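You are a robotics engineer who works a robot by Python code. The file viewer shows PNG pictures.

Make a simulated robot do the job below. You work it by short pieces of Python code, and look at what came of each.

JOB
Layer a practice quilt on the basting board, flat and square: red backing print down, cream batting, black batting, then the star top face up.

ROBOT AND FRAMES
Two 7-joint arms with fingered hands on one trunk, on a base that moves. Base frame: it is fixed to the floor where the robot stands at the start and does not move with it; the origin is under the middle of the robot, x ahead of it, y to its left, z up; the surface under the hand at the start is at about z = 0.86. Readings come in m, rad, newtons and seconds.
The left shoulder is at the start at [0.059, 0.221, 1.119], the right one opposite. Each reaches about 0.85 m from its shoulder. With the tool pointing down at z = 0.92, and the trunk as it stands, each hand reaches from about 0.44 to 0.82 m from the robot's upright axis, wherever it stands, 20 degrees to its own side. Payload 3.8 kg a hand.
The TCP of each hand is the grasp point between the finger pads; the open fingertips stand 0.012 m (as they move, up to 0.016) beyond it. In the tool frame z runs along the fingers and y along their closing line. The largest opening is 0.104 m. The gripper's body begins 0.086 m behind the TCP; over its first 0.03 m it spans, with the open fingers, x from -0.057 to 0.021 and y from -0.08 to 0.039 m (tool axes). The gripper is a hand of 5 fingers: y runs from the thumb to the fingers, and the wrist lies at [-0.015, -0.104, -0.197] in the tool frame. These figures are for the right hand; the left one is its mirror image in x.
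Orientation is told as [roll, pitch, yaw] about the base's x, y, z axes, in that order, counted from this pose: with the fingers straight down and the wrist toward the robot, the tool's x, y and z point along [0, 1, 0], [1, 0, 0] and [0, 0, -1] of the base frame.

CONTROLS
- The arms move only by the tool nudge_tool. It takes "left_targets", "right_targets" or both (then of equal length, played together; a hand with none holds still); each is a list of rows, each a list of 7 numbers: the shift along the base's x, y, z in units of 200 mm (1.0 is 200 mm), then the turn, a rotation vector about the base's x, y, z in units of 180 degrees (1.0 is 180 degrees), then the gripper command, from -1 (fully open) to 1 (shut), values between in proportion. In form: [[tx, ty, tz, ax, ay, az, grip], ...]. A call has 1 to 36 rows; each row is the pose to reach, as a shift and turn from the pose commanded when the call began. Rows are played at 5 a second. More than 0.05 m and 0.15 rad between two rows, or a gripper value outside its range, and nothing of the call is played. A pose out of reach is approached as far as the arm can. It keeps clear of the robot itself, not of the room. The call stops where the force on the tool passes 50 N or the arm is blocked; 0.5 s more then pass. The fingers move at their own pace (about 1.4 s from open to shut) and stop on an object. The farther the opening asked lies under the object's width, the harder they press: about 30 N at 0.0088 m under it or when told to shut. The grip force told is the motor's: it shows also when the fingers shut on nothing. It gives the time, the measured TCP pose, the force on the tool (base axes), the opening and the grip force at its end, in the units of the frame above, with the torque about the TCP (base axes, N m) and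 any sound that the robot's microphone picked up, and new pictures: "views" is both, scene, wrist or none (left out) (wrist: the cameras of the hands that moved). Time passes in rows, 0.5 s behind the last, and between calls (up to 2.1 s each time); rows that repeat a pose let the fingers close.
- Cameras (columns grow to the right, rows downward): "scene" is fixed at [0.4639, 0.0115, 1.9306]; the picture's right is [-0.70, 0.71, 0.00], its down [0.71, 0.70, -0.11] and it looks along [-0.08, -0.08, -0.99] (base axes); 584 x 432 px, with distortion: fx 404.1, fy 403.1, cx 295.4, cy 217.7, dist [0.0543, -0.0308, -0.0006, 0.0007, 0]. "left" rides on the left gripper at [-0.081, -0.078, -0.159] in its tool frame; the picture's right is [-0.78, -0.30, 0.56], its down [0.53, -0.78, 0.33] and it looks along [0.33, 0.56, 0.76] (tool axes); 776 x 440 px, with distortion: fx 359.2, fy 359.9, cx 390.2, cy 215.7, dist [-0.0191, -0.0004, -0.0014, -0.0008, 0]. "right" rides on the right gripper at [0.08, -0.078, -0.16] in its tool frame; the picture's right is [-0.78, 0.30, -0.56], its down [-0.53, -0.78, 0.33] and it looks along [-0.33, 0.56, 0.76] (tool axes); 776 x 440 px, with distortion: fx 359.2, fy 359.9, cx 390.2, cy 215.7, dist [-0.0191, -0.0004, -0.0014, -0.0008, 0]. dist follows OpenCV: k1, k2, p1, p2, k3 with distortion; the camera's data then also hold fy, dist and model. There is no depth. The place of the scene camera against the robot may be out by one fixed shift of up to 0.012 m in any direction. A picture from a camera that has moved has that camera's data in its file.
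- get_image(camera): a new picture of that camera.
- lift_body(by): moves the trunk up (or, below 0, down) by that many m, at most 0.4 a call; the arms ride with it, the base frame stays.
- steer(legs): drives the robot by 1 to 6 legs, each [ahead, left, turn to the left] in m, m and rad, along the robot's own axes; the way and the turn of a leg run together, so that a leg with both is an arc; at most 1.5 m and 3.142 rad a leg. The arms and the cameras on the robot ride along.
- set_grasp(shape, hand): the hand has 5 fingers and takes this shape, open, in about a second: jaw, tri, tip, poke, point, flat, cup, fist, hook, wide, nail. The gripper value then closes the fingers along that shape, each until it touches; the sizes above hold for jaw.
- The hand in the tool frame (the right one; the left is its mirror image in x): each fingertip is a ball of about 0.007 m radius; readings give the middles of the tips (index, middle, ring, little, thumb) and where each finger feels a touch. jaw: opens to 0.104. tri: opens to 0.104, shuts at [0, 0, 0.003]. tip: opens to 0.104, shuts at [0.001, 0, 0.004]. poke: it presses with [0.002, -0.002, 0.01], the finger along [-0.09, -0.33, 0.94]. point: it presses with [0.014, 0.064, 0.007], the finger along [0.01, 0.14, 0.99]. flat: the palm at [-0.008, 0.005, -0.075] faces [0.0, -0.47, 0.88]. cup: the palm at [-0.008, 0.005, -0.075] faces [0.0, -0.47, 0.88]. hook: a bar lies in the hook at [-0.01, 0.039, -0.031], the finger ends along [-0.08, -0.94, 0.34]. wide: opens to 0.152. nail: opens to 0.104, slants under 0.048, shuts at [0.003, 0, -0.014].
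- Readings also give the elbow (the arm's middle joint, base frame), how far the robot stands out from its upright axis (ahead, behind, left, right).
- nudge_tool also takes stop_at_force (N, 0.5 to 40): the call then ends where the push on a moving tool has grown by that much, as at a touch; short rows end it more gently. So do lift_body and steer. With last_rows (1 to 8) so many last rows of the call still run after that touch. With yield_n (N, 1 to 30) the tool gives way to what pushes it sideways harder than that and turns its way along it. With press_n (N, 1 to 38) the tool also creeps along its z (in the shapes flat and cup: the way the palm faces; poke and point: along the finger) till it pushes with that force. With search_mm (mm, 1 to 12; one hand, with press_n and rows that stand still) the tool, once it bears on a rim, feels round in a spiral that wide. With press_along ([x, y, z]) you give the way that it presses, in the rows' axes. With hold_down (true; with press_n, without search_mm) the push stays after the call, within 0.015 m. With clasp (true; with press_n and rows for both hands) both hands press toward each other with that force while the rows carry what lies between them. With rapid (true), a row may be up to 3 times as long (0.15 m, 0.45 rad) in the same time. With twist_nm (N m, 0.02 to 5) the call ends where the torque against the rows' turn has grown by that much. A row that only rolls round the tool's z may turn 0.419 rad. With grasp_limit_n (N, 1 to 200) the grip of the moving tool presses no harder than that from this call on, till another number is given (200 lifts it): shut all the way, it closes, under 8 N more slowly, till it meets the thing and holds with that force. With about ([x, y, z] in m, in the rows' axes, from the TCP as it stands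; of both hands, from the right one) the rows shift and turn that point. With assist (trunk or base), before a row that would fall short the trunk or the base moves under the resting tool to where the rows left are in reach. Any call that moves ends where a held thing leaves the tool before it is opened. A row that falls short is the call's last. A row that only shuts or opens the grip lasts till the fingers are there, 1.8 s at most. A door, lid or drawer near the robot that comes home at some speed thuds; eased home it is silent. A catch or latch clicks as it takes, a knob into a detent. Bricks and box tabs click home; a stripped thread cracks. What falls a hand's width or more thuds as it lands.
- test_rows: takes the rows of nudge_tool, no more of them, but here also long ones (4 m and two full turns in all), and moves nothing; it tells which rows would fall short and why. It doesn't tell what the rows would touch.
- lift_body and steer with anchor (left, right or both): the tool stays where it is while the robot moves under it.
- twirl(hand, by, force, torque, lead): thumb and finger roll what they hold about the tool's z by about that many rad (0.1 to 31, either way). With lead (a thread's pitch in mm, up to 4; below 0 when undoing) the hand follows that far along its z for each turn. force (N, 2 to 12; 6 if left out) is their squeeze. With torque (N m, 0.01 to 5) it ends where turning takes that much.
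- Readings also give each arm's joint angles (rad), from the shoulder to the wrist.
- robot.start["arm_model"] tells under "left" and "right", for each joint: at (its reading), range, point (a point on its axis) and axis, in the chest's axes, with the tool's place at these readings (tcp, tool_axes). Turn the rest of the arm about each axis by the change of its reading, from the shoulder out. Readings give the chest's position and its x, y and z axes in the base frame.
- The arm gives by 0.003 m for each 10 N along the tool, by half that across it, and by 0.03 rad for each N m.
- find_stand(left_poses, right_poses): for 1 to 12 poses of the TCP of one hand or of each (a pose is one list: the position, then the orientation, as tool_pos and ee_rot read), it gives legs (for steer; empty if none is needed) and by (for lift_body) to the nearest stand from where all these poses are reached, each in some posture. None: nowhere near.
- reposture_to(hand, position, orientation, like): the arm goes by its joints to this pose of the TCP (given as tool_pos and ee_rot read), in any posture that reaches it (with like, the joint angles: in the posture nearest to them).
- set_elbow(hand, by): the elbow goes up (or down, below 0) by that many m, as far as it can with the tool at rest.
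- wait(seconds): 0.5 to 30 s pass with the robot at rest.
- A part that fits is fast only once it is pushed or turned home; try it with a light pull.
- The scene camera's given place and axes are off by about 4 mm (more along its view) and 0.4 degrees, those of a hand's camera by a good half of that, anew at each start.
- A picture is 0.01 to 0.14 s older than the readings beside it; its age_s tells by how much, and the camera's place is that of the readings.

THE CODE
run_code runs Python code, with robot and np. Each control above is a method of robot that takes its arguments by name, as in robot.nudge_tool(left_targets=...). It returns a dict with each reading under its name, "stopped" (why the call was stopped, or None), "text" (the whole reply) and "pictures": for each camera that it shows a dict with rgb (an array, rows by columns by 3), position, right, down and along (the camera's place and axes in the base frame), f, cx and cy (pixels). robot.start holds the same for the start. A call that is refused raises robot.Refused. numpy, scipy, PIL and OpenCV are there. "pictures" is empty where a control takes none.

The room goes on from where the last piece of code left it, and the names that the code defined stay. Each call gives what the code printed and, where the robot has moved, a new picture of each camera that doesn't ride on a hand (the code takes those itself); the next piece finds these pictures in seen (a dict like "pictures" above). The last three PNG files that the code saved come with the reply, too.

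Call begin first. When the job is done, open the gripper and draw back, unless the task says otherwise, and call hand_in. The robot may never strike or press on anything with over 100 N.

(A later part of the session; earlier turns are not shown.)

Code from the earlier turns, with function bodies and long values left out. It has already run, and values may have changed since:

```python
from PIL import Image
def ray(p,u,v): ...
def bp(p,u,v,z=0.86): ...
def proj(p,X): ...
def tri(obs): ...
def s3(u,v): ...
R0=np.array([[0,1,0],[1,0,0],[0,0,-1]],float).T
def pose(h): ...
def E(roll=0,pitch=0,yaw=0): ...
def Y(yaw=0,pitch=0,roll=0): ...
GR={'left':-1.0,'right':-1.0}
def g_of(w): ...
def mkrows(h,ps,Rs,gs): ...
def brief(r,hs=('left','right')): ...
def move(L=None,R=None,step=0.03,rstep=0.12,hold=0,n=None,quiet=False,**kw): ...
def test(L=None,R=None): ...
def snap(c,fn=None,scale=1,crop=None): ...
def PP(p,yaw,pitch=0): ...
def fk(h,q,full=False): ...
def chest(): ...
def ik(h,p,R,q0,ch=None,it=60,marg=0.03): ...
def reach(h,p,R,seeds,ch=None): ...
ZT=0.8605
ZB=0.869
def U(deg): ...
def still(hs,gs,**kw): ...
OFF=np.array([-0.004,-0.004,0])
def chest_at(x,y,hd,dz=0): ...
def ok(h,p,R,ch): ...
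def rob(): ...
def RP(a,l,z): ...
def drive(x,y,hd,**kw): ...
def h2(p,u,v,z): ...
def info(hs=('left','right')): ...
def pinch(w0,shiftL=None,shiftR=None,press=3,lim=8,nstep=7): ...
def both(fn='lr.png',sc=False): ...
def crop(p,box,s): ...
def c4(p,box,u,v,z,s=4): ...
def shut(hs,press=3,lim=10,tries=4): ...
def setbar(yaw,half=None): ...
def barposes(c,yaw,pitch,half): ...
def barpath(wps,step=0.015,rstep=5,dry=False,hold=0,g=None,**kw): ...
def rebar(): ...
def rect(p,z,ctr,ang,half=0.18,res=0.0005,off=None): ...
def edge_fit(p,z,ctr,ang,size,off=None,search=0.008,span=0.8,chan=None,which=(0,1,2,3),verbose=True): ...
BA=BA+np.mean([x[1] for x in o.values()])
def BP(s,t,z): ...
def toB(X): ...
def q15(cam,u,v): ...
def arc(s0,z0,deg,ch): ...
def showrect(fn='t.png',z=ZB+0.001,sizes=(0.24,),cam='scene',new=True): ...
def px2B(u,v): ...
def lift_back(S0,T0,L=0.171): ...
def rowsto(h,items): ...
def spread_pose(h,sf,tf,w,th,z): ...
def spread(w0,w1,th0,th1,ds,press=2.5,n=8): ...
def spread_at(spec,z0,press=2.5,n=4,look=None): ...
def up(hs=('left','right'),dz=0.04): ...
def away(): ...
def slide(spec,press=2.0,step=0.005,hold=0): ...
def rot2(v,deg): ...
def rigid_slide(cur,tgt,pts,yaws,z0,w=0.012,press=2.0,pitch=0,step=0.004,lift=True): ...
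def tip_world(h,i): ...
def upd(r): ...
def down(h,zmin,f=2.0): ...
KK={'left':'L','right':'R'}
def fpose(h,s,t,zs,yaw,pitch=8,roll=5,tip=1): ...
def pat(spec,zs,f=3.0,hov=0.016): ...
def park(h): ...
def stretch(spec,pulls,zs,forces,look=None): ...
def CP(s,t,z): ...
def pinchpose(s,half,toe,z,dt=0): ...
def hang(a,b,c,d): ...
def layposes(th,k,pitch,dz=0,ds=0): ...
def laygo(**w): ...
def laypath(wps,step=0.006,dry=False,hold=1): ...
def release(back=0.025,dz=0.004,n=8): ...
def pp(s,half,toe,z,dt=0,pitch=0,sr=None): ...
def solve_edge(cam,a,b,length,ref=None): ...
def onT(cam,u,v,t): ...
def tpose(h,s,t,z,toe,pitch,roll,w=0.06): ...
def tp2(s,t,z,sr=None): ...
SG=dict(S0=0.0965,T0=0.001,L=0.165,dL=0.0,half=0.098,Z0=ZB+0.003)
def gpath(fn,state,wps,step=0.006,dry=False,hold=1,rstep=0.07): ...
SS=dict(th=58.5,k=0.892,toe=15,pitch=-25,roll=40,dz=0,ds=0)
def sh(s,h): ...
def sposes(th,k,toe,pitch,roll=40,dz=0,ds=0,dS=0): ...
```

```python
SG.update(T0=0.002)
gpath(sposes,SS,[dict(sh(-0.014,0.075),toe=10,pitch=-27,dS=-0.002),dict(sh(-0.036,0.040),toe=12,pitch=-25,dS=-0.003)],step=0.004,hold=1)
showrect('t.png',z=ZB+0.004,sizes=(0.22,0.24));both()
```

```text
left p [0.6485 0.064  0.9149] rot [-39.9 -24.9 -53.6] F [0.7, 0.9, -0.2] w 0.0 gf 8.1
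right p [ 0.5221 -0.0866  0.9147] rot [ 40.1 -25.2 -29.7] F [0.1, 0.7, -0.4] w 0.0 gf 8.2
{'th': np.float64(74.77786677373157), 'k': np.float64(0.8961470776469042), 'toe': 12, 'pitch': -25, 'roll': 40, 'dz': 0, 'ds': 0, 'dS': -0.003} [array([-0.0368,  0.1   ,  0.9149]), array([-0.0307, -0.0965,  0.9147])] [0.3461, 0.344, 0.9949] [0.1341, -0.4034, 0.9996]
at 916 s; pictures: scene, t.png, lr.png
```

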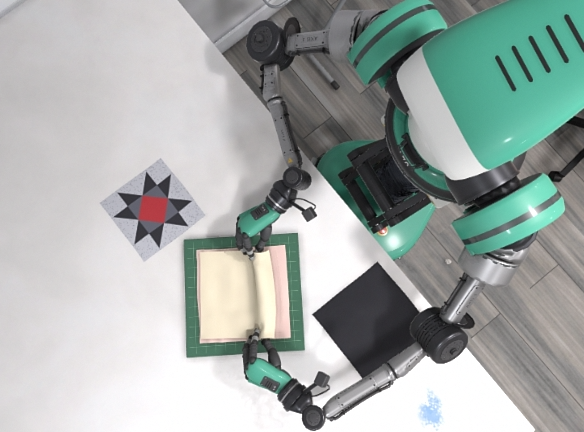

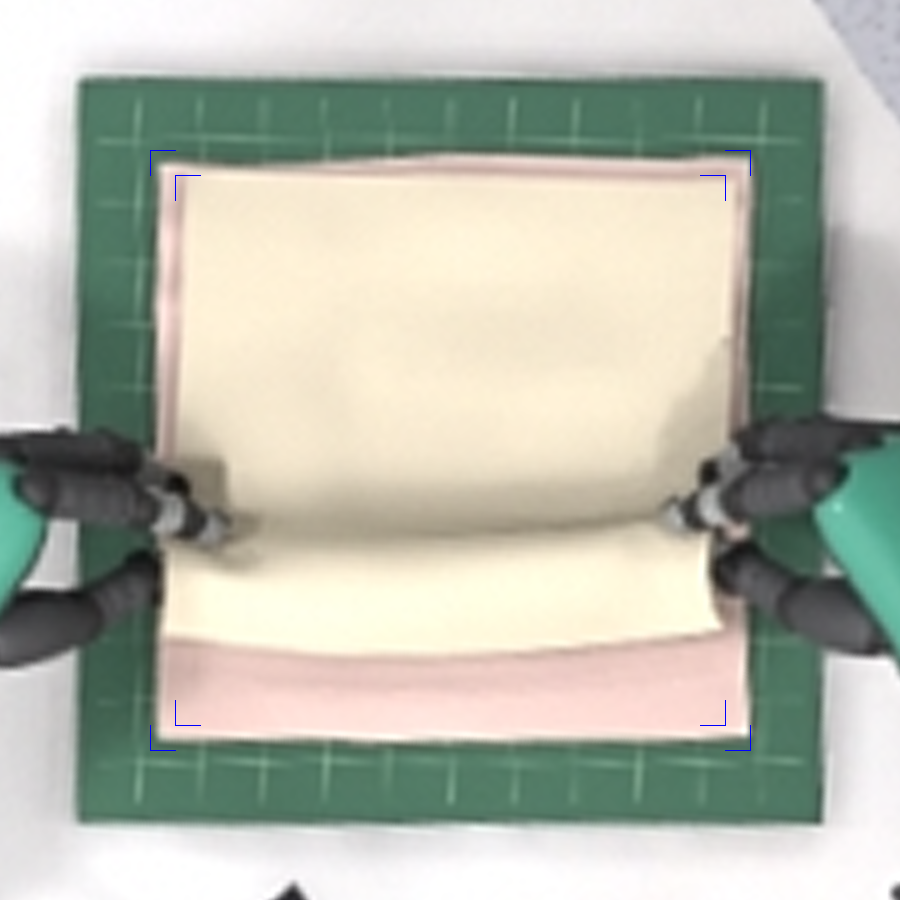

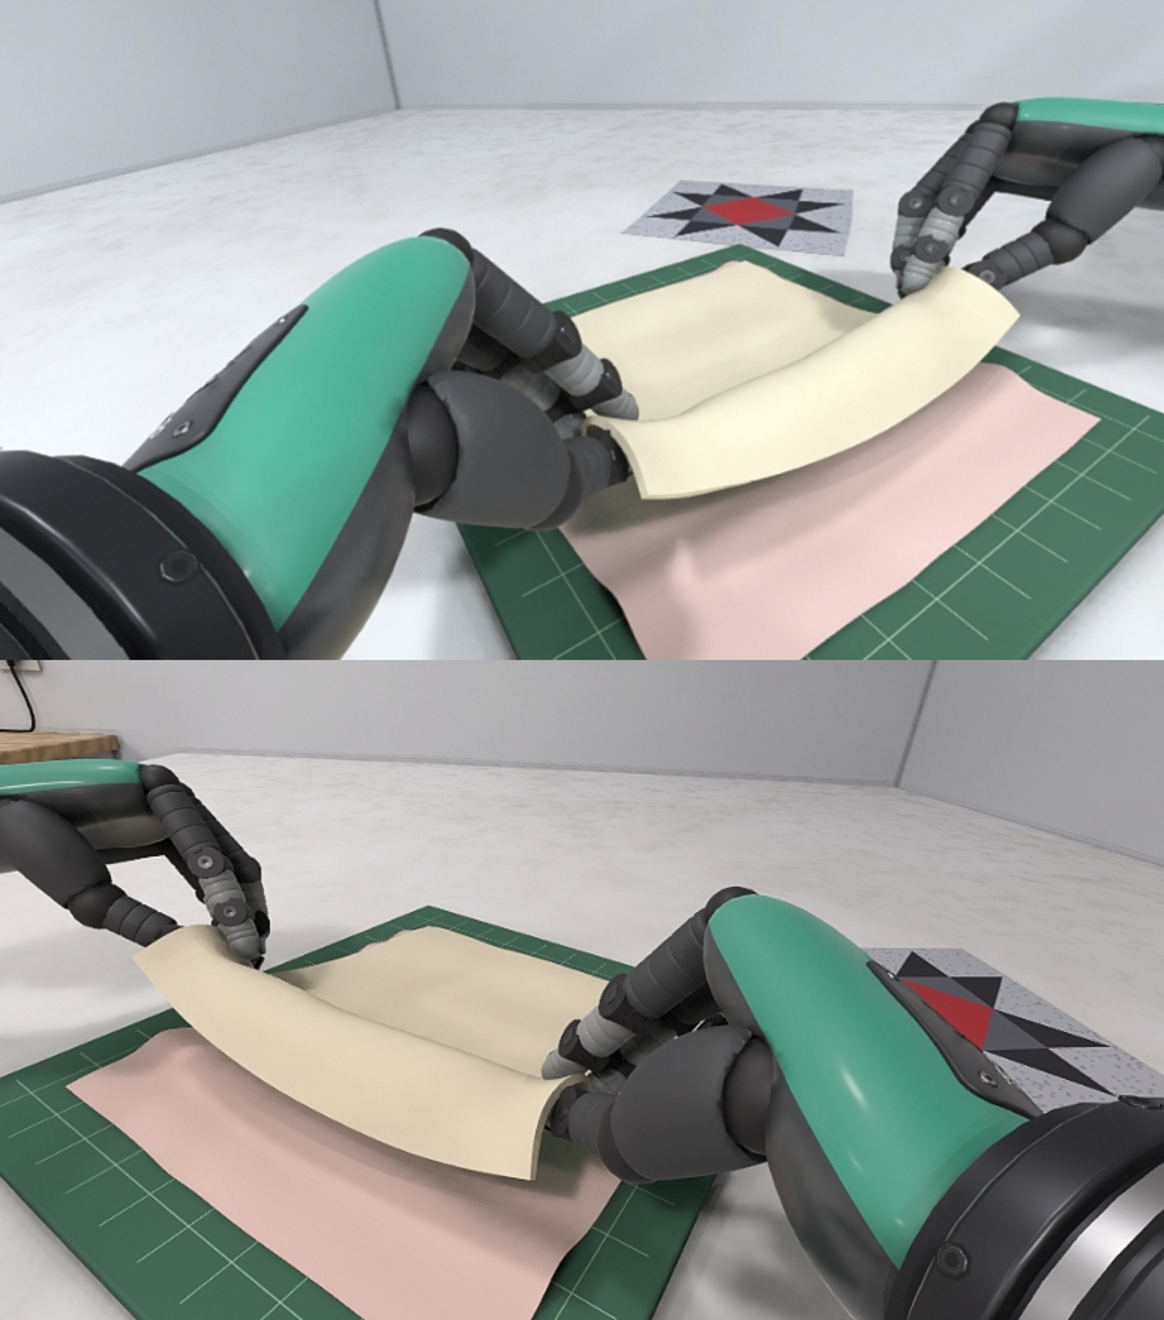

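```python
print([toB(tip_world(h,4)) for h in('left','right')])
TP=dict(toe=12,pitch=-25,roll=40)
move(L=tpose('left',-0.072,0.098,0.906,w=0.06,**TP)+(g_of(0.06),),R=tpose('right',-0.068,-0.094,0.906,w=0.06,**TP)+(g_of(0.06),),n=4,hold=3)
print([toB(tip_world(h,4)) for h in('left','right')])
showrect('t.png',z=ZB+0.004,sizes=(0.22,0.24));both()
```

```text
[array([-0.0441,  0.0986,  0.9081]), array([-0.0389, -0.0951,  0.9082])]
left p [0.6434 0.0611 0.9246] rot [-40.1 -24.9 -53.9] F [0.3, -0.6, 0.1] w 0.059 gf 0.1
right p [ 0.5231 -0.079   0.9227] rot [ 40.1 -25.2 -29.7] F [0.2, -0.1, 0.9] w 0.0575 gf 0.0
[array([-0.0721,  0.0993,  0.9057]), array([-0.0687, -0.0955,  0.9055])]
at 918 s; pictures: scene, t.png, lr.png
```

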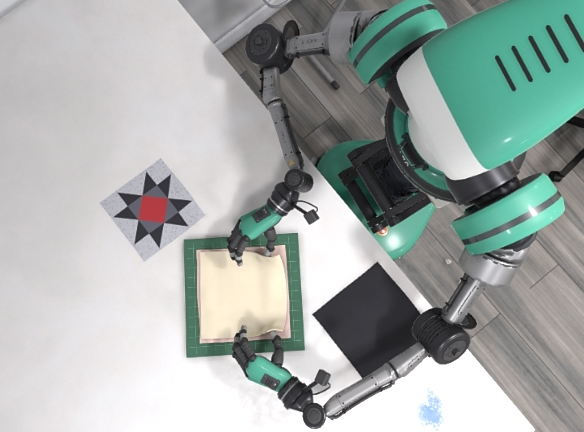

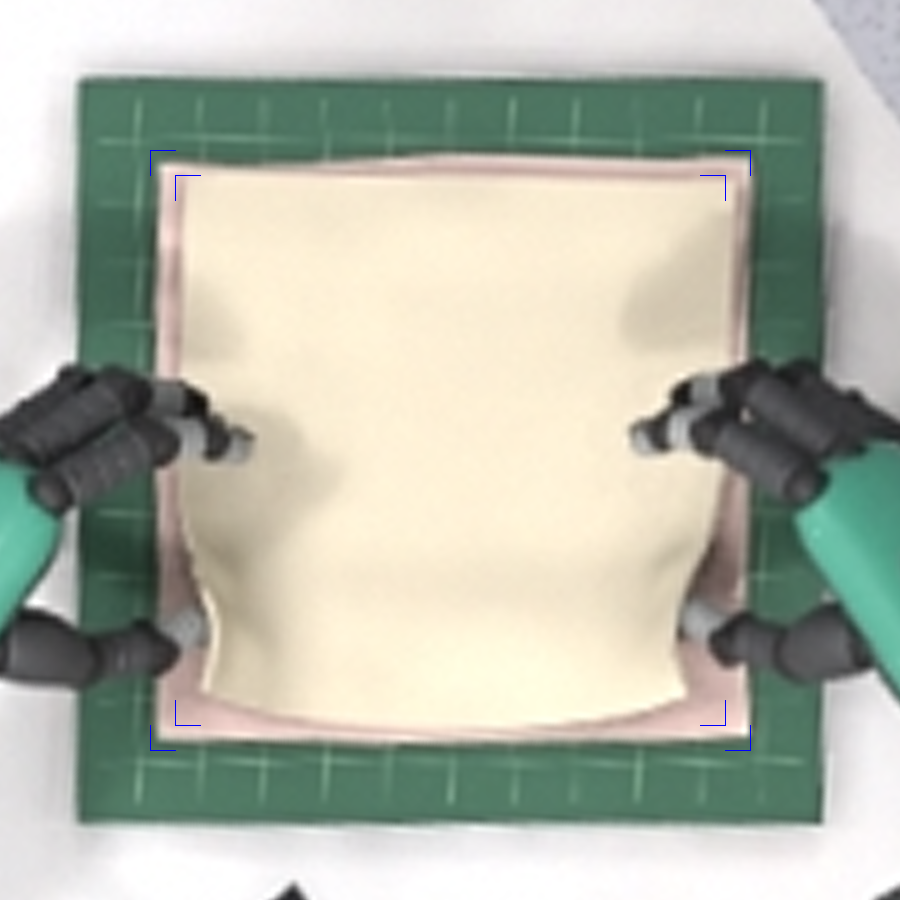

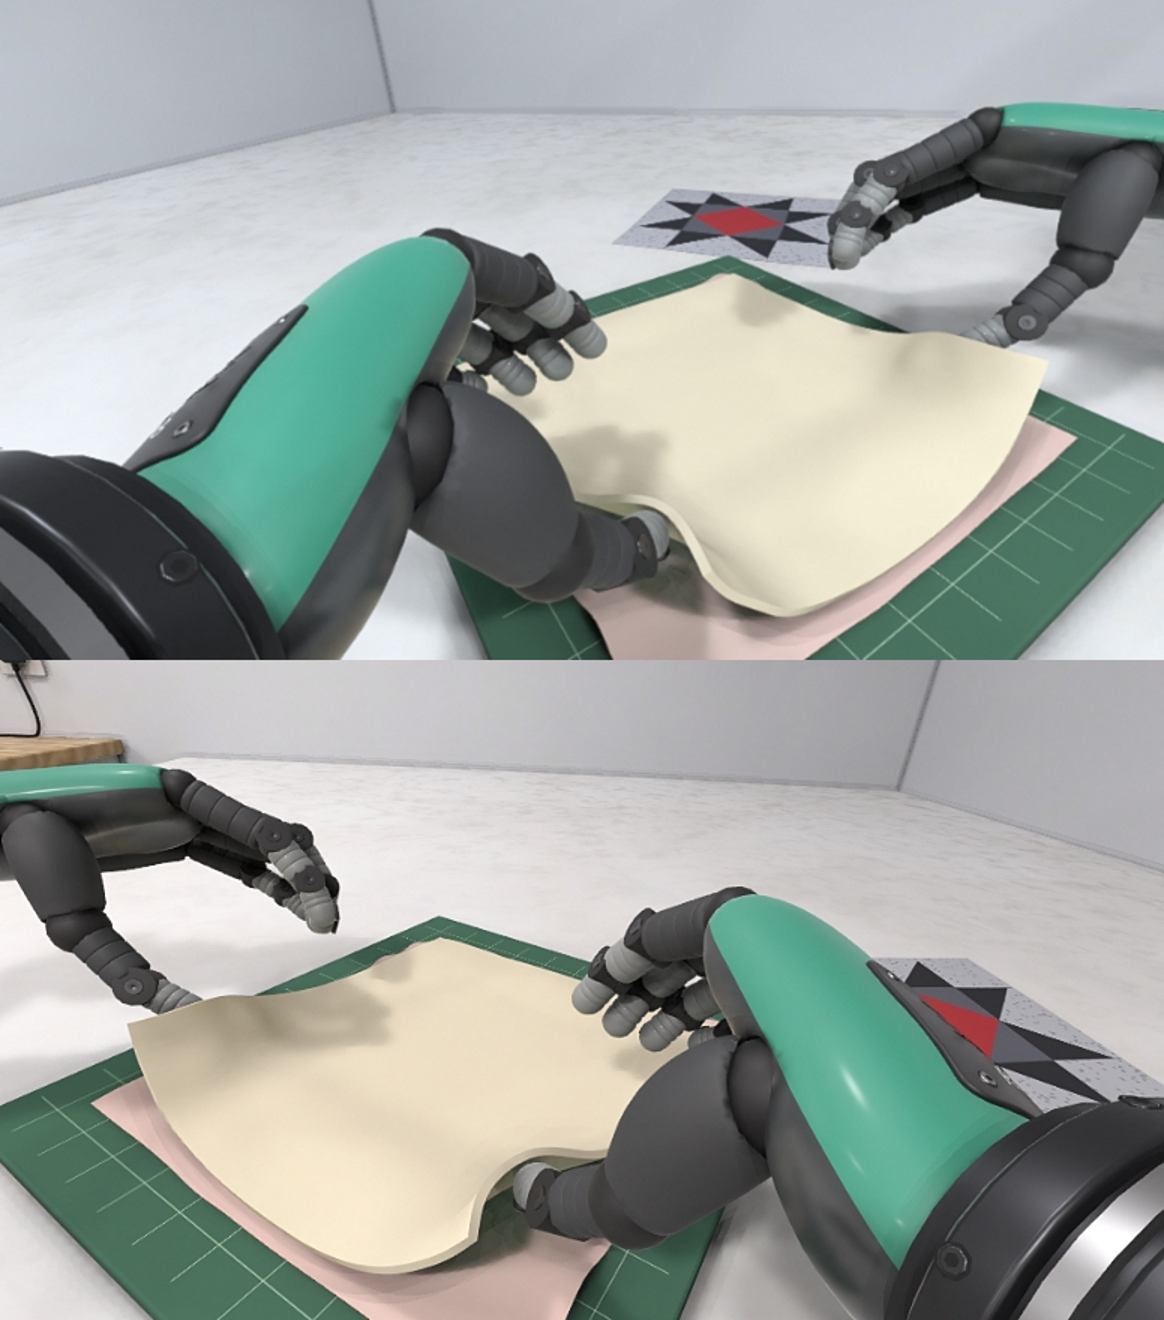

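```python
move(L=tpose('left',-0.085,0.112,0.896,w=0.06,**TP),R=tpose('right',-0.083,-0.110,0.896,w=0.06,**TP),step=0.003,quiet=True)
move(L=tpose('left',-0.095,0.15,0.900,w=0.06,**TP),R=tpose('right',-0.095,-0.15,0.900,w=0.06,**TP),step=0.005,hold=2)
showrect('t.png',z=ZB+0.004,sizes=(0.22,0.24));both()
```

```text
left p [0.6599 0.1125 0.9189] rot [-40.1 -24.9 -53.9] F [0.5, 0.2, 0.5] w 0.0591 gf 0.0
right p [ 0.4675 -0.1017  0.9187] rot [ 39.6 -25.2 -29.5] F [0.1, 1.0, 0.7] w 0.0575 gf 0.0
at 922 s; pictures: scene, t.png, lr.png
```

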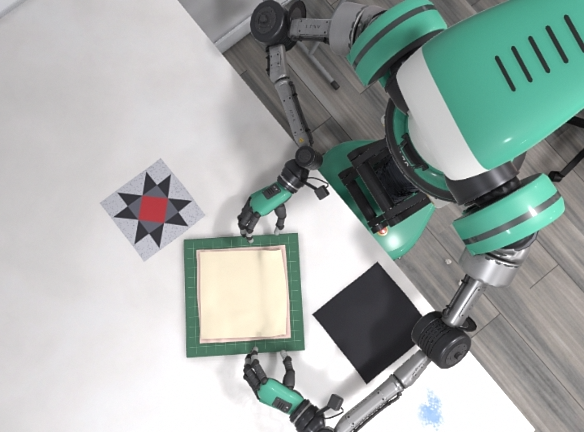

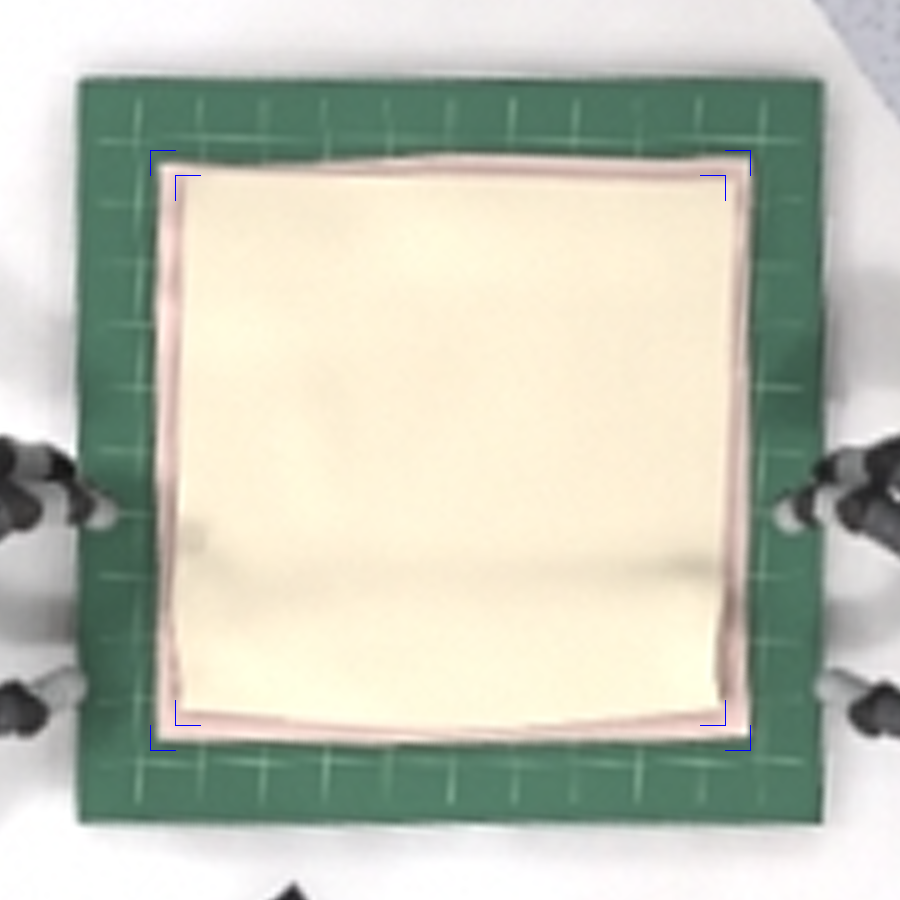

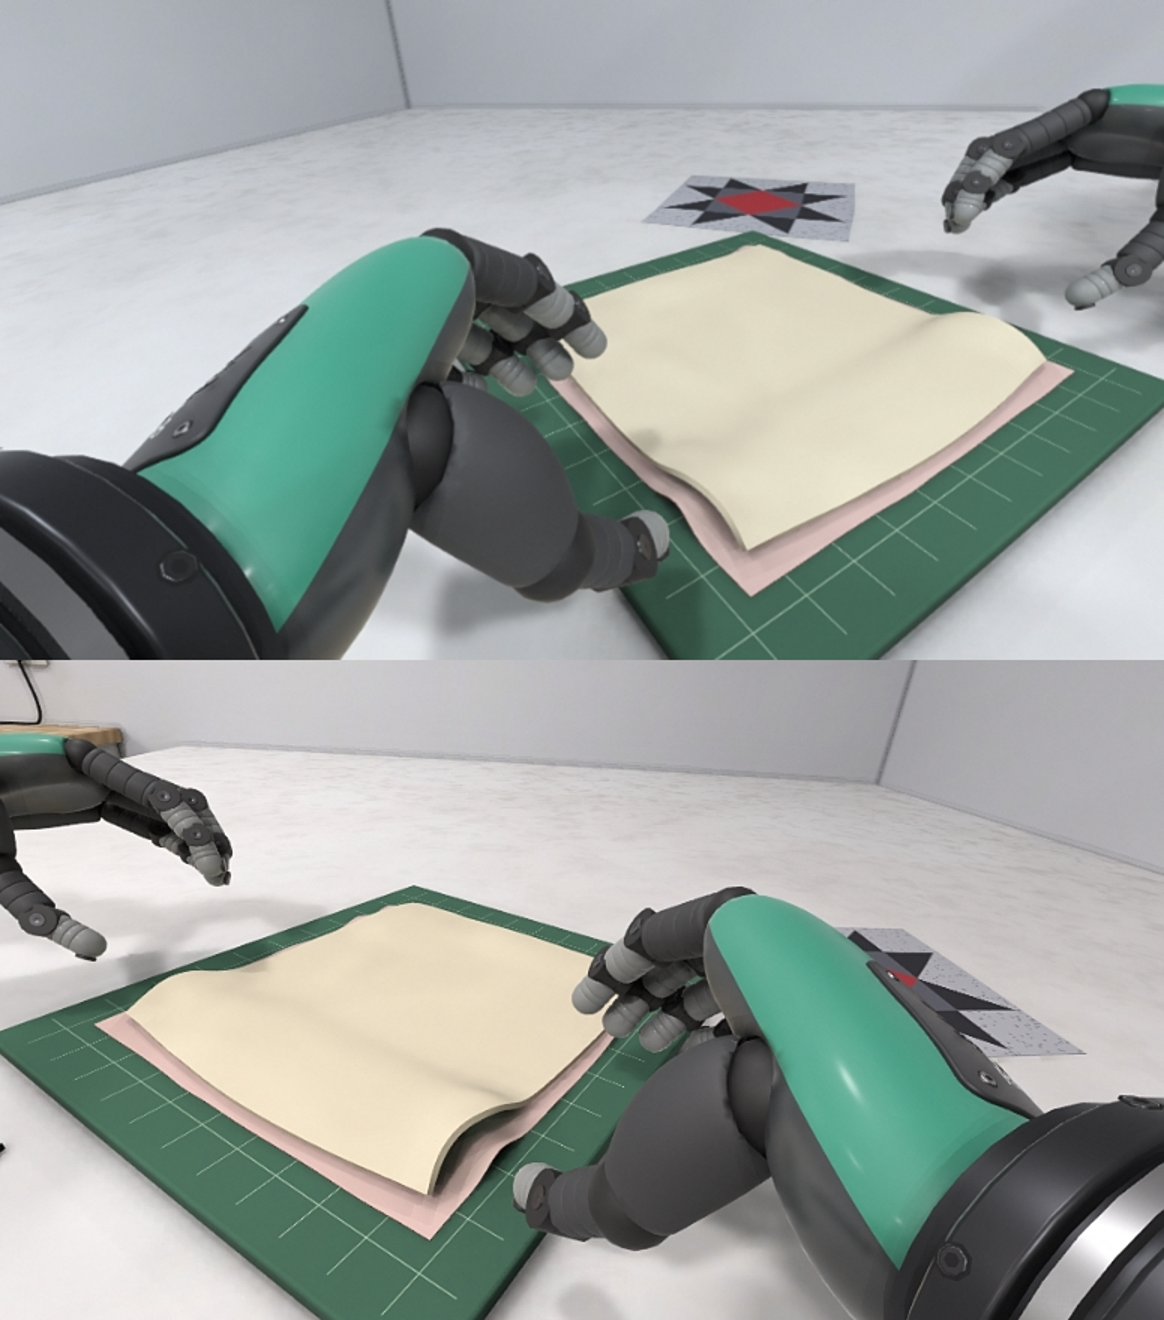

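```python
move(L=(BP(-0.07,0.13,0.96),Y(BA-12,-5),g_of(0.012)),R=(BP(-0.07,-0.13,0.96),Y(BA+12,-5),g_of(0.012)),rstep=0.08,hold=2,quiet=True)
info()
pat({'left':(-0.068,0.098,-14),'right':(-0.070,-0.096,14)},0.874,f=2.5,hov=0.03)
move(L=tpose('left',-0.095,0.16,0.93,w=0.012,**TP),R=tpose('right',-0.095,-0.16,0.93,w=0.012,**TP),rstep=0.08,quiet=True)
showrect('t.png',z=ZB+0.004,sizes=(0.22,0.24));both()
```

```text
left w 0.012 gf 0.0 idx [-0.0059, 0.0123, 0.0043] mid [0.0109, 0.0129, 0.0039] th [-0.0003, -0.0144, 0.0026] elb [0.3381, 0.4111, 1.0531]
right w 0.0094 gf 0.0 idx [0.0061, 0.0121, 0.0041] mid [-0.0112, 0.0125, 0.004] th [-0.0001, -0.0129, 0.0029] elb [0.2386, -0.3347, 1.0714]
[('left', [-0.0674, 0.0981, 0.8726], -0.8), ('right', [-0.0688, -0.0954, 0.8722], 2.3)] None
at 934 s; pictures: scene, t.png, lr.png
```

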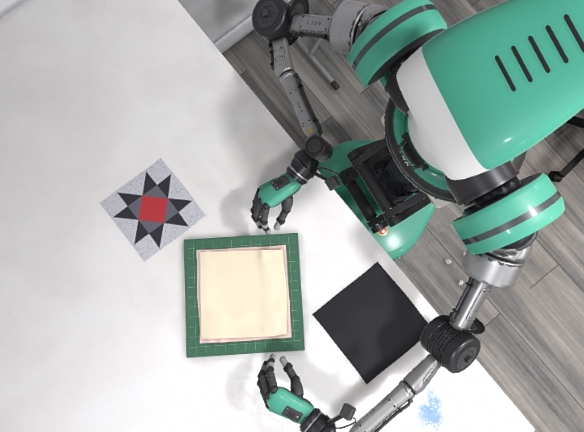

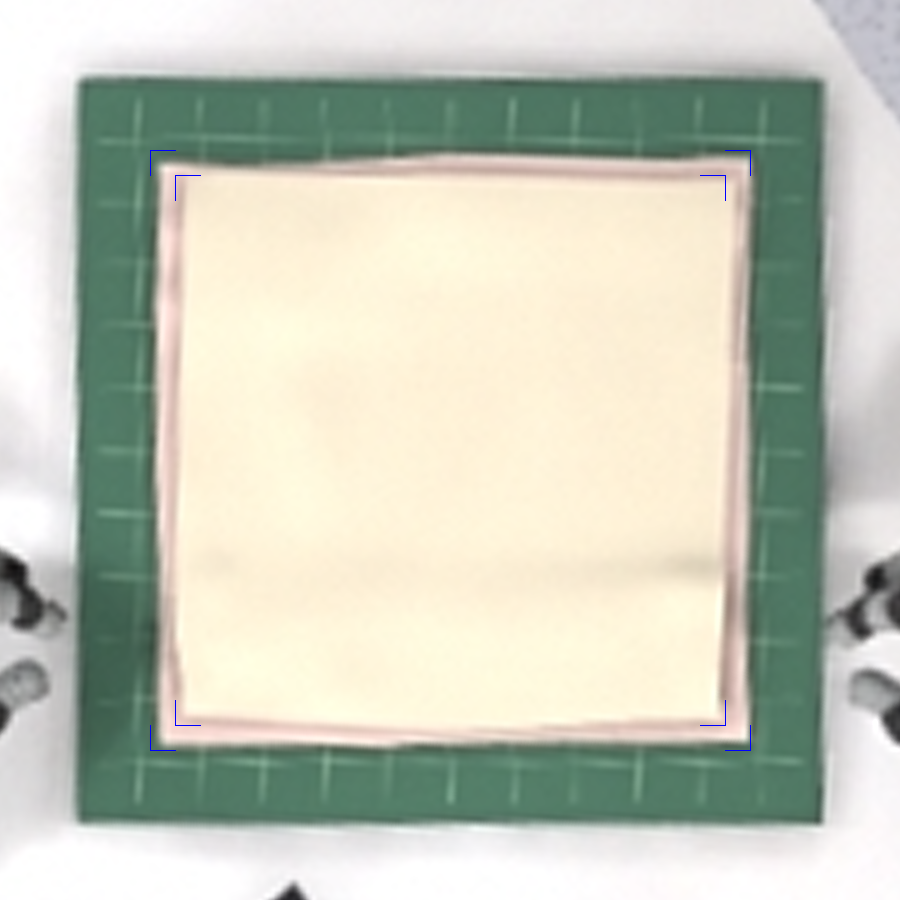

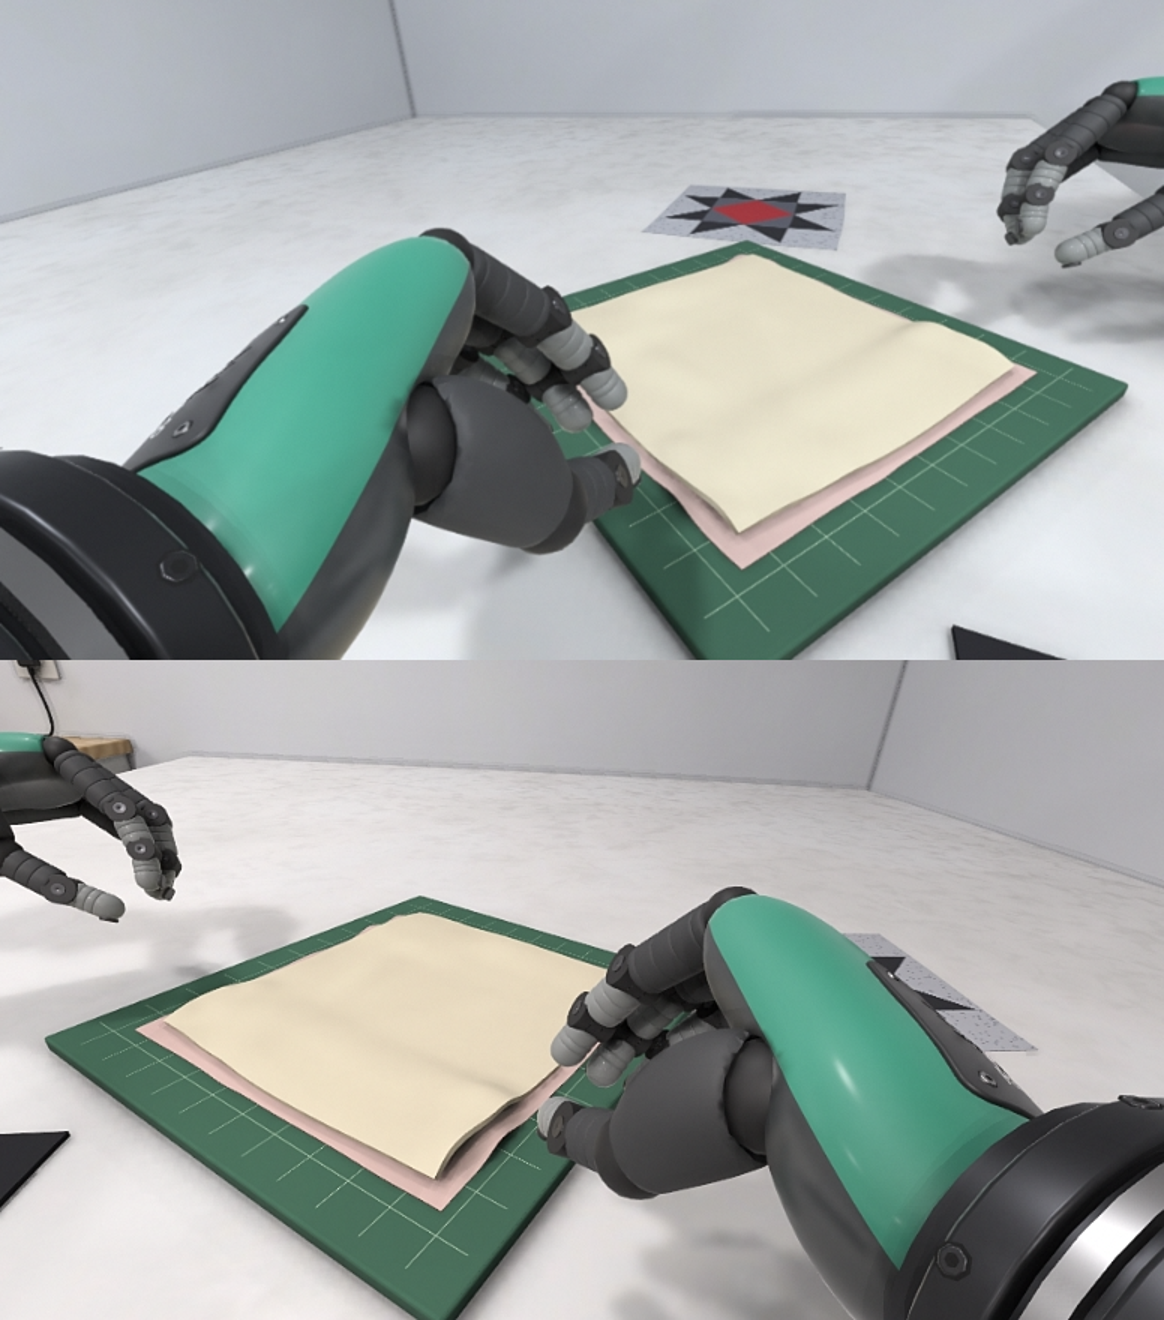

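```python
move(L=(BP(-0.07,0.12,0.95),Y(BA-12,-5)),R=(BP(-0.07,-0.12,0.95),Y(BA+12,-5)),rstep=0.08,quiet=True)
def pat(spec,zs,f=3.0,hov=0.016,n=7):
    """spec hand->(s,t,yaw)"""
    move(**{KK[h]:fpose(h,v[0],v[1],zs+hov,v[2]) for h,v in spec.items()},step=0.03,quiet=True)
    move(**{KK[h]:fpose(h,v[0],v[1],zs+0.0005,v[2]) for h,v in spec.items()},step=0.004,quiet=True)
    r=upd(robot.nudge_tool(**{h+'_targets':[[0]*6+[GR[h]]]*n for h in spec},press_n=f,press_along=[0,0,-1]))
    print([(h,np.round(toB(tip_world(h,1))-[0,0,0.0085],4).tolist(),r.get(h+'_mean force',[0,0,0])[2]) for h in spec],r['stopped'])
    move(**{KK[h]:fpose(h,v[0],v[1],zs+hov,v[2]) for h,v in spec.items()},step=0.008,quiet=True)
for sl,tl,sr,tr in [(-0.060,0.104,-0.057,-0.102),(-0.078,0.104,-0.078,-0.102),(-0.060,0.125,-0.058,-0.072),(-0.060,0.072,-0.058,-0.12)]:
    pat({'left':(sl,tl,-14),'right':(sr,tr,14)},0.873,f=3.5,hov=0.022)
move(L=tpose('left',-0.085,0.16,0.91,w=0.012,**TP),R=tpose('right',-0.085,-0.16,0.91,w=0.012,**TP),rstep=0.08,quiet=True)
showrect('t.png',z=ZB+0.004,sizes=(0.22,0.24));both()
```

```text
[('left', [-0.0613, 0.1042, 0.8699], 2.39), ('right', [-0.0576, -0.1016, 0.8714], 2.36)] None
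[('left', [-0.0776, 0.1044, 0.8719], 2.27), ('right', [-0.0768, -0.1016, 0.8715], 2.81)] None
[('left', [-0.0597, 0.1264, 0.8698], 2.35), ('right', [-0.0592, -0.0725, 0.8715], 2.89)] None
[('left', [-0.0598, 0.0712, 0.8722], 2.51), ('right', [-0.0573, -0.1196, 0.8699], 2.34)] None
at 961 s; pictures: scene, t.png, lr.png
```

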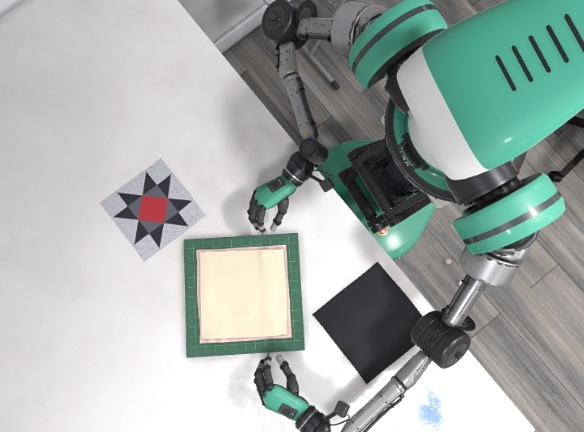

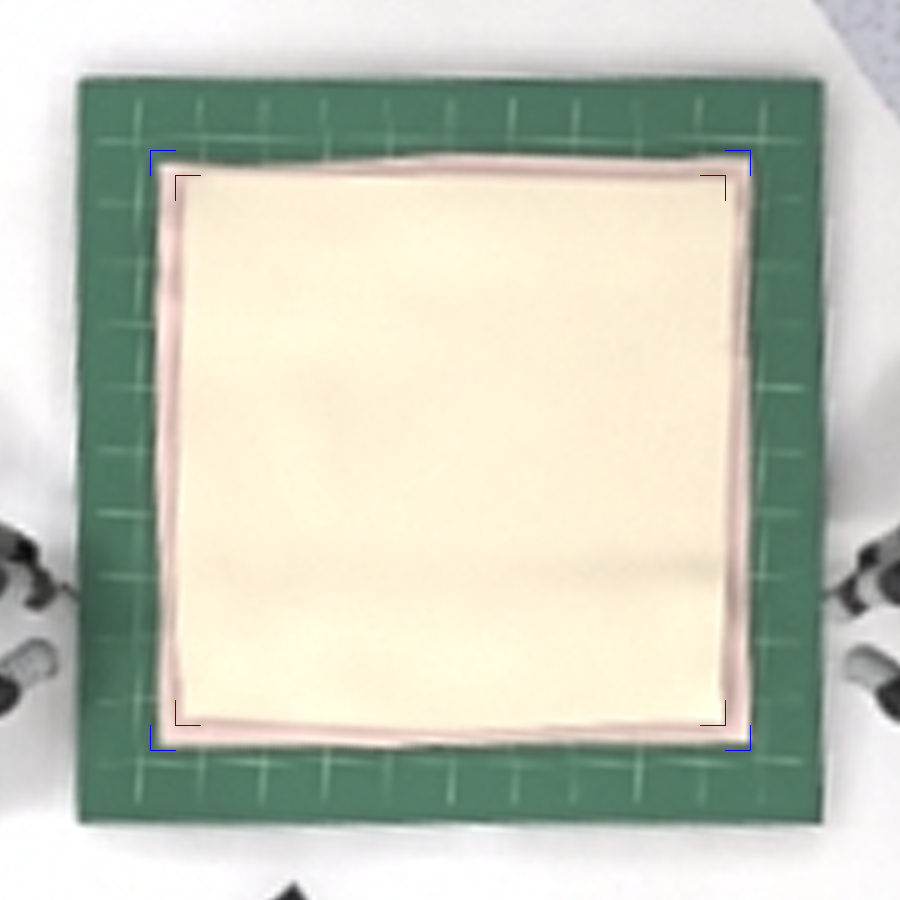

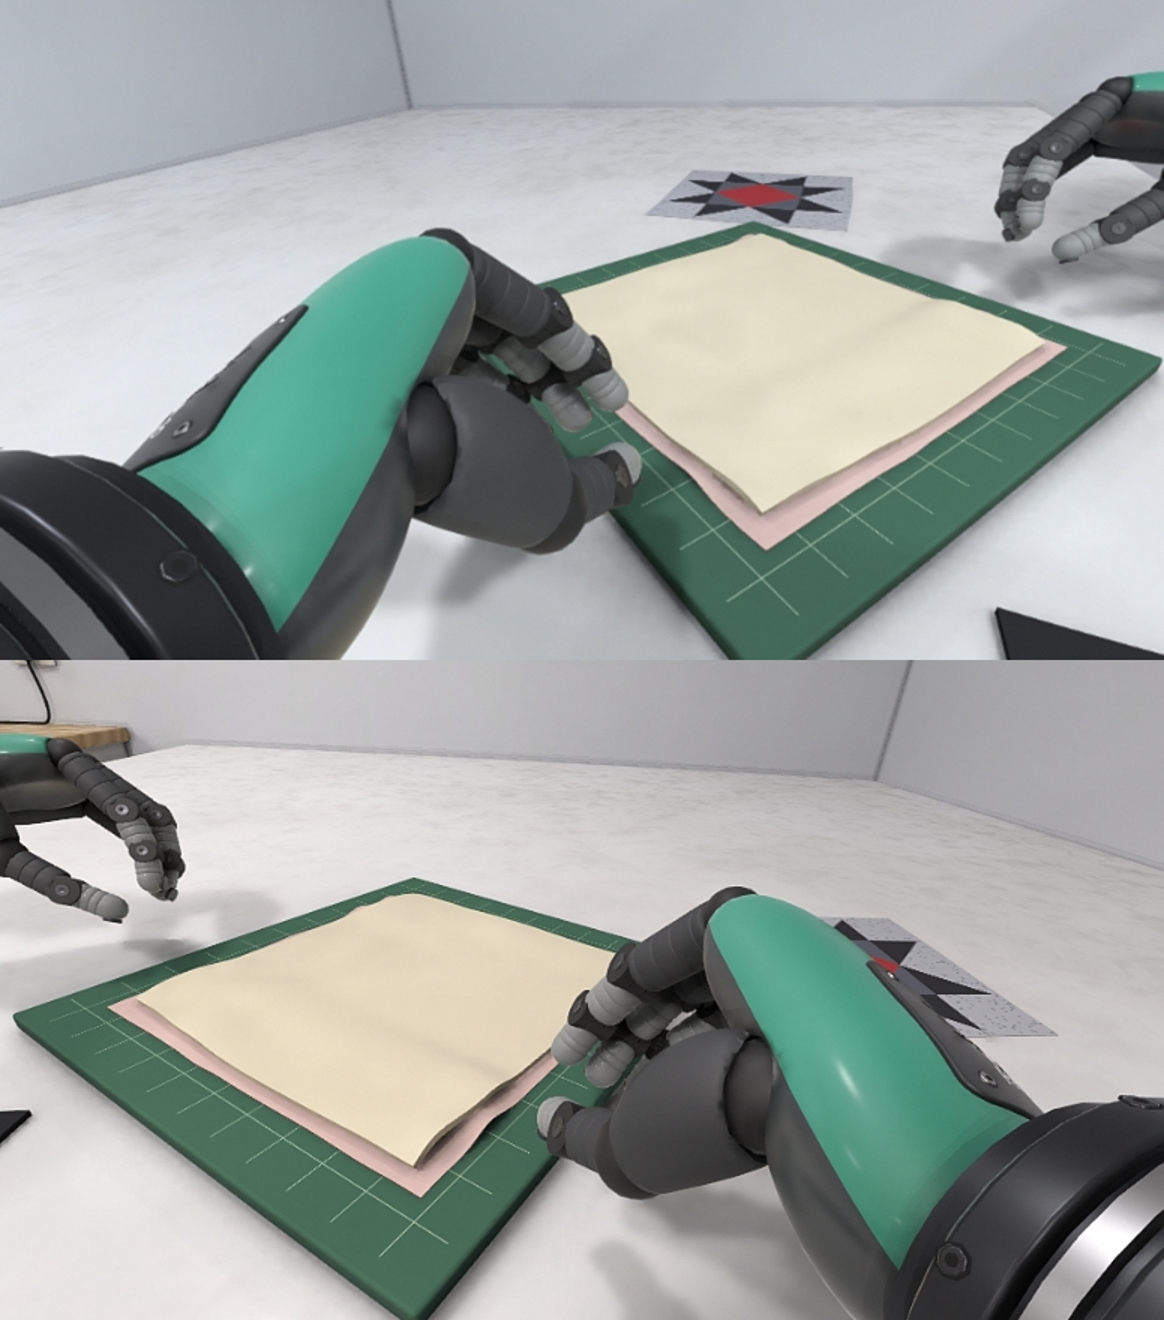

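```python
move(L=(BP(-0.05,0.13,0.95),Y(BA-12,-5)),R=(BP(-0.07,-0.12,0.95),Y(BA+12,-5)),rstep=0.08,quiet=True)
for sl,tl,sr,tr in [(-0.088,0.104,-0.090,-0.103),(0.063,0.102,-0.053,-0.097),(0.063,0.075,-0.056,-0.045)]:
    pat({'left':(sl,tl,-10),'right':(sr,tr,14)},0.873,f=3.5,hov=0.022)
move(L=(BP(0.0,0.14,0.95),Y(BA-12,-5)),R=(BP(0.0,-0.12,0.95),Y(BA+12,-5)),rstep=0.08,quiet=True)
move(L=tpose('left',0.04,0.17,0.915,toe=0,pitch=-32,roll=30,w=0.012),R=tpose('right',0.06,-0.17,0.91,toe=15,pitch=-25,roll=40,w=0.012),rstep=0.08,quiet=True)
showrect('t.png',z=ZB+0.004,sizes=(0.22,0.24));both()
```

```text
[('left', [-0.0896, 0.1045, 0.8713], 1.75), ('right', [-0.0909, -0.1021, 0.8712], 2.06)] None
[('left', [0.0633, 0.1026, 0.8701], 2.62), ('right', [-0.0541, -0.0956, 0.8706], 2.49)] None
[('left', [0.0628, 0.0748, 0.8701], 2.33), ('right', [-0.0566, -0.0437, 0.8697], 1.59)] None
at 986 s; pictures: scene, t.png, lr.png
```

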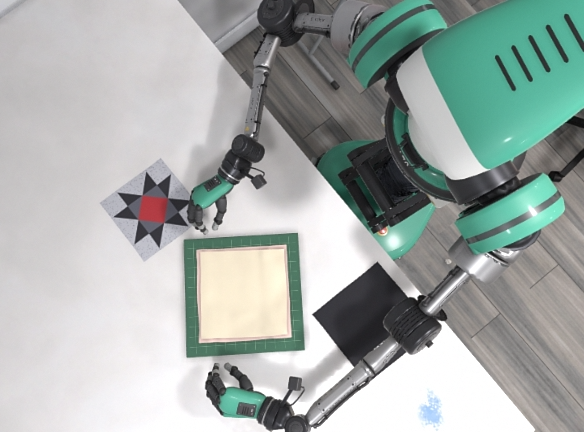

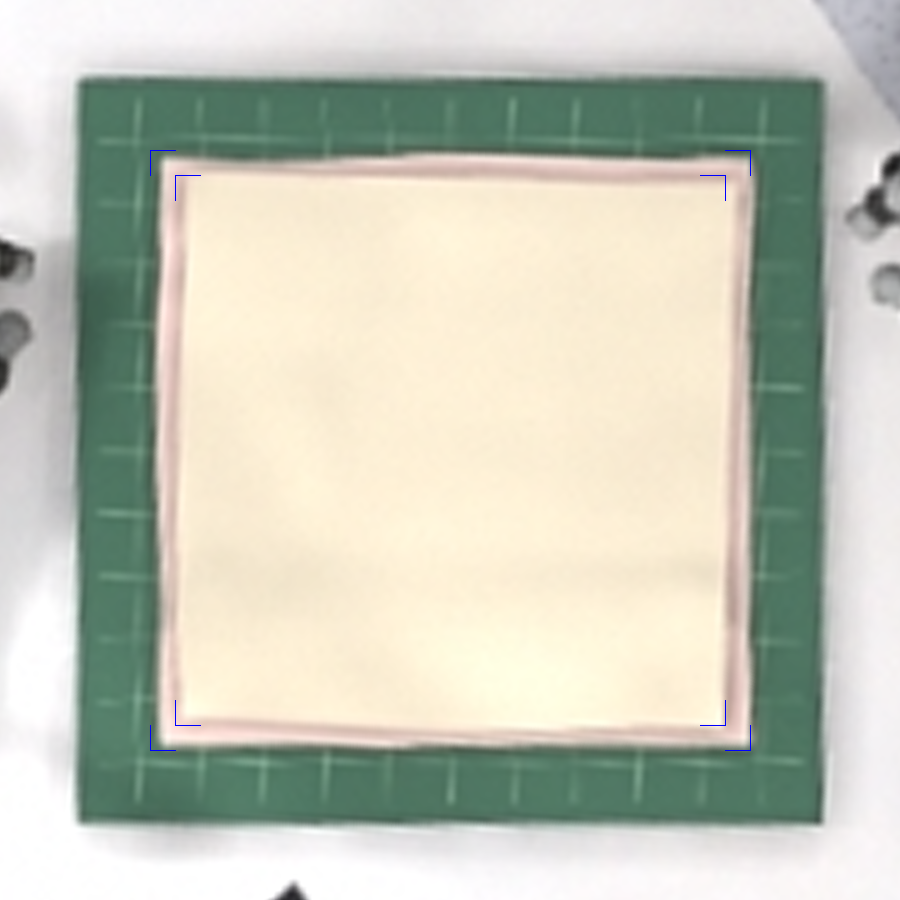

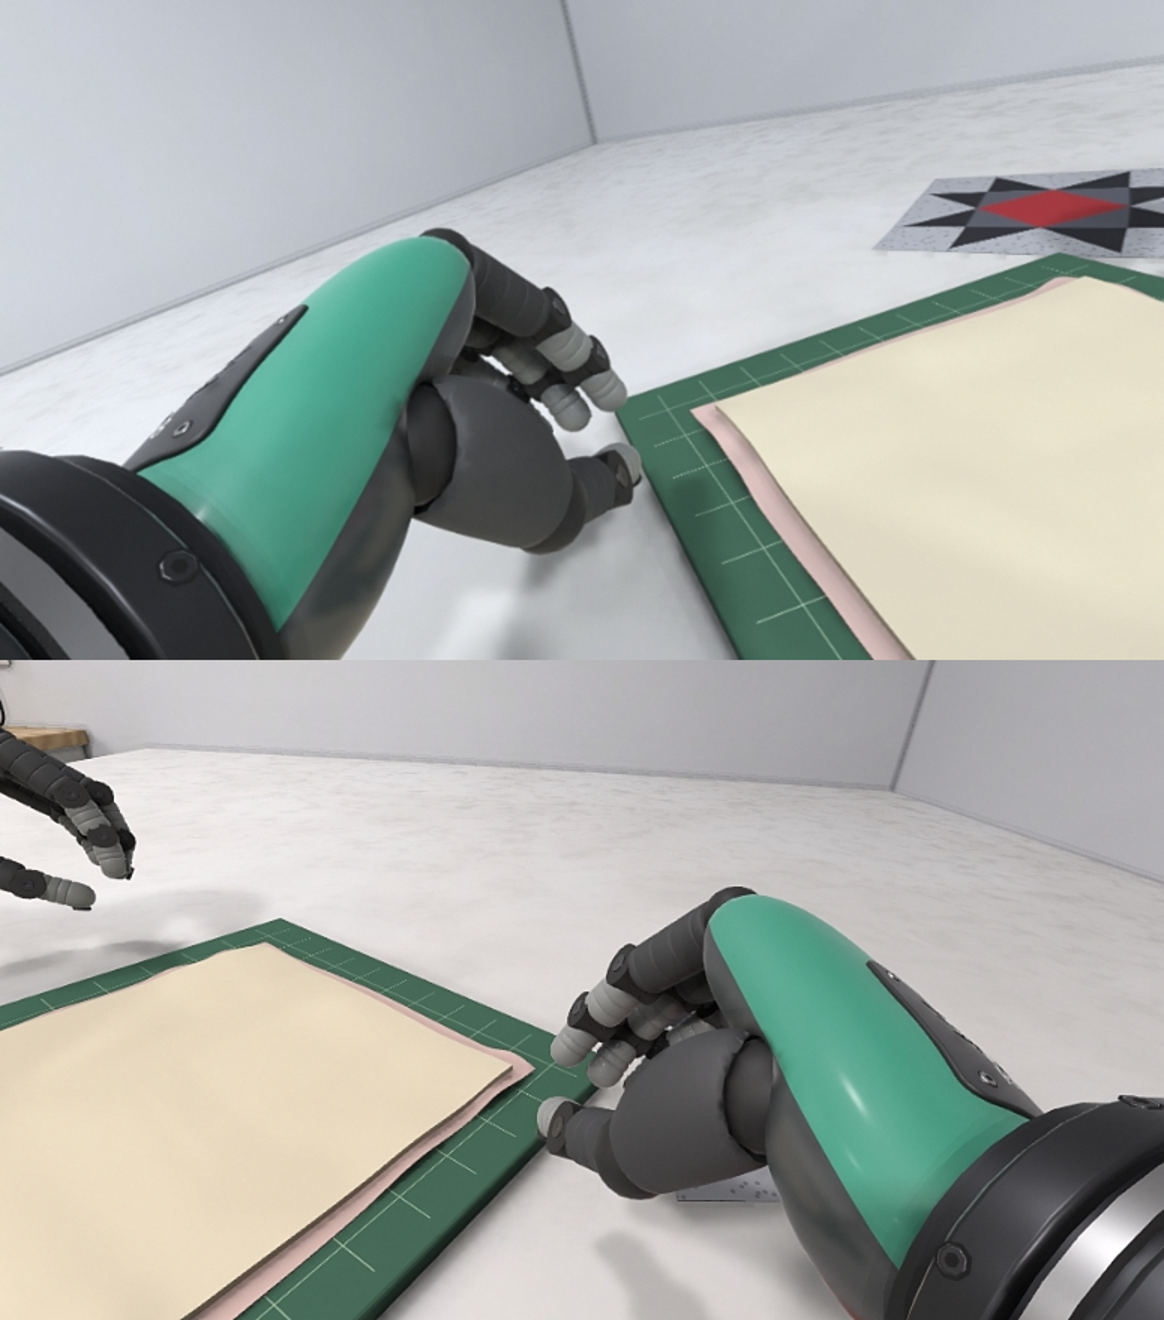

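```python
move(L=(BP(-0.04,0.19,0.98),Y(BA-5,-15)),R=(BP(-0.04,-0.19,0.98),Y(BA+12,-10)),rstep=0.08,quiet=True)
park('left');park('right')
p=snap('scene')
TA=-7.03
KC=np.array([0.4253,0.2513,0])
_=edge_fit(p,ZT+0.003,KC,TA,0.22,off=OFF)
Image.fromarray(rect(p,ZT,KC,TA,half=0.2,res=0.0005,off=OFF)).save('t.png')
E0=np.array([0.1855,-0.5345,0]); print('edge dist',(KC-E0)@U(TA))
for ah in(0.50,0.54):
    st=KC-((KC-E0)@U(TA)+ah)*U(TA); ch=chest_at(st[0],st[1],TA,0.014); print(st)
    for pit in(-35,-45,-55):
        Rl=Y(TA)*Y(0,pit)*Y(-15); X=st+(ah-0.012)*U(TA)+0.093*U(TA+90)+[0,0,0.866]
        print(pit,ok('left',X,Rl,ch))
```

```text
far dist 0.1091 tilt 0.27 sd 0.0002 n 41
left dist 0.1093 tilt -0.45 sd 0.0004 n 36
near dist 0.1099 tilt 0.26 sd 0.0008 n 41
right dist 0.1106 tilt -0.17 sd 0.0003 n 41
 centre s -0.0004 t -0.0007  size 0.2190 x 0.2198  angle -0.02
edge dist 0.14182393876766183
[-0.2117  0.3299  0.    ]
-35 (np.float64(4.3076837305246715e-05), array([ 0.7061,  0.9353, -1.1431,  2.3487, -0.3296, -1.1415,  1.1869]))
-45 (np.float64(6.785260640162104e-05), array([ 0.5686,  0.9192, -1.1302,  2.3143, -0.6659, -1.0789,  1.2877]))
-55 (np.float64(6.565924582940607e-07), array([ 0.4462,  0.8842, -1.1057,  2.2419, -1.0061, -1.0281,  1.4226]))
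[-0.2514  0.3347  0.    ]
-35 (np.float64(7.631958684042801e-06), array([ 0.7572,  0.8786, -1.1056,  2.2278, -0.2567, -1.0716,  1.1451]))
-45 (np.float64(1.4090633674434526e-05), array([ 0.6168,  0.8598, -1.0783,  2.2026, -0.5919, -1.0022,  1.254 ]))
-55 (np.float64(3.584948344809767e-05), array([ 0.4846,  0.8188, -1.0369,  2.1384, -0.9437, -0.939 ,  1.3991]))
at 991 s; pictures: scene, t.png
```

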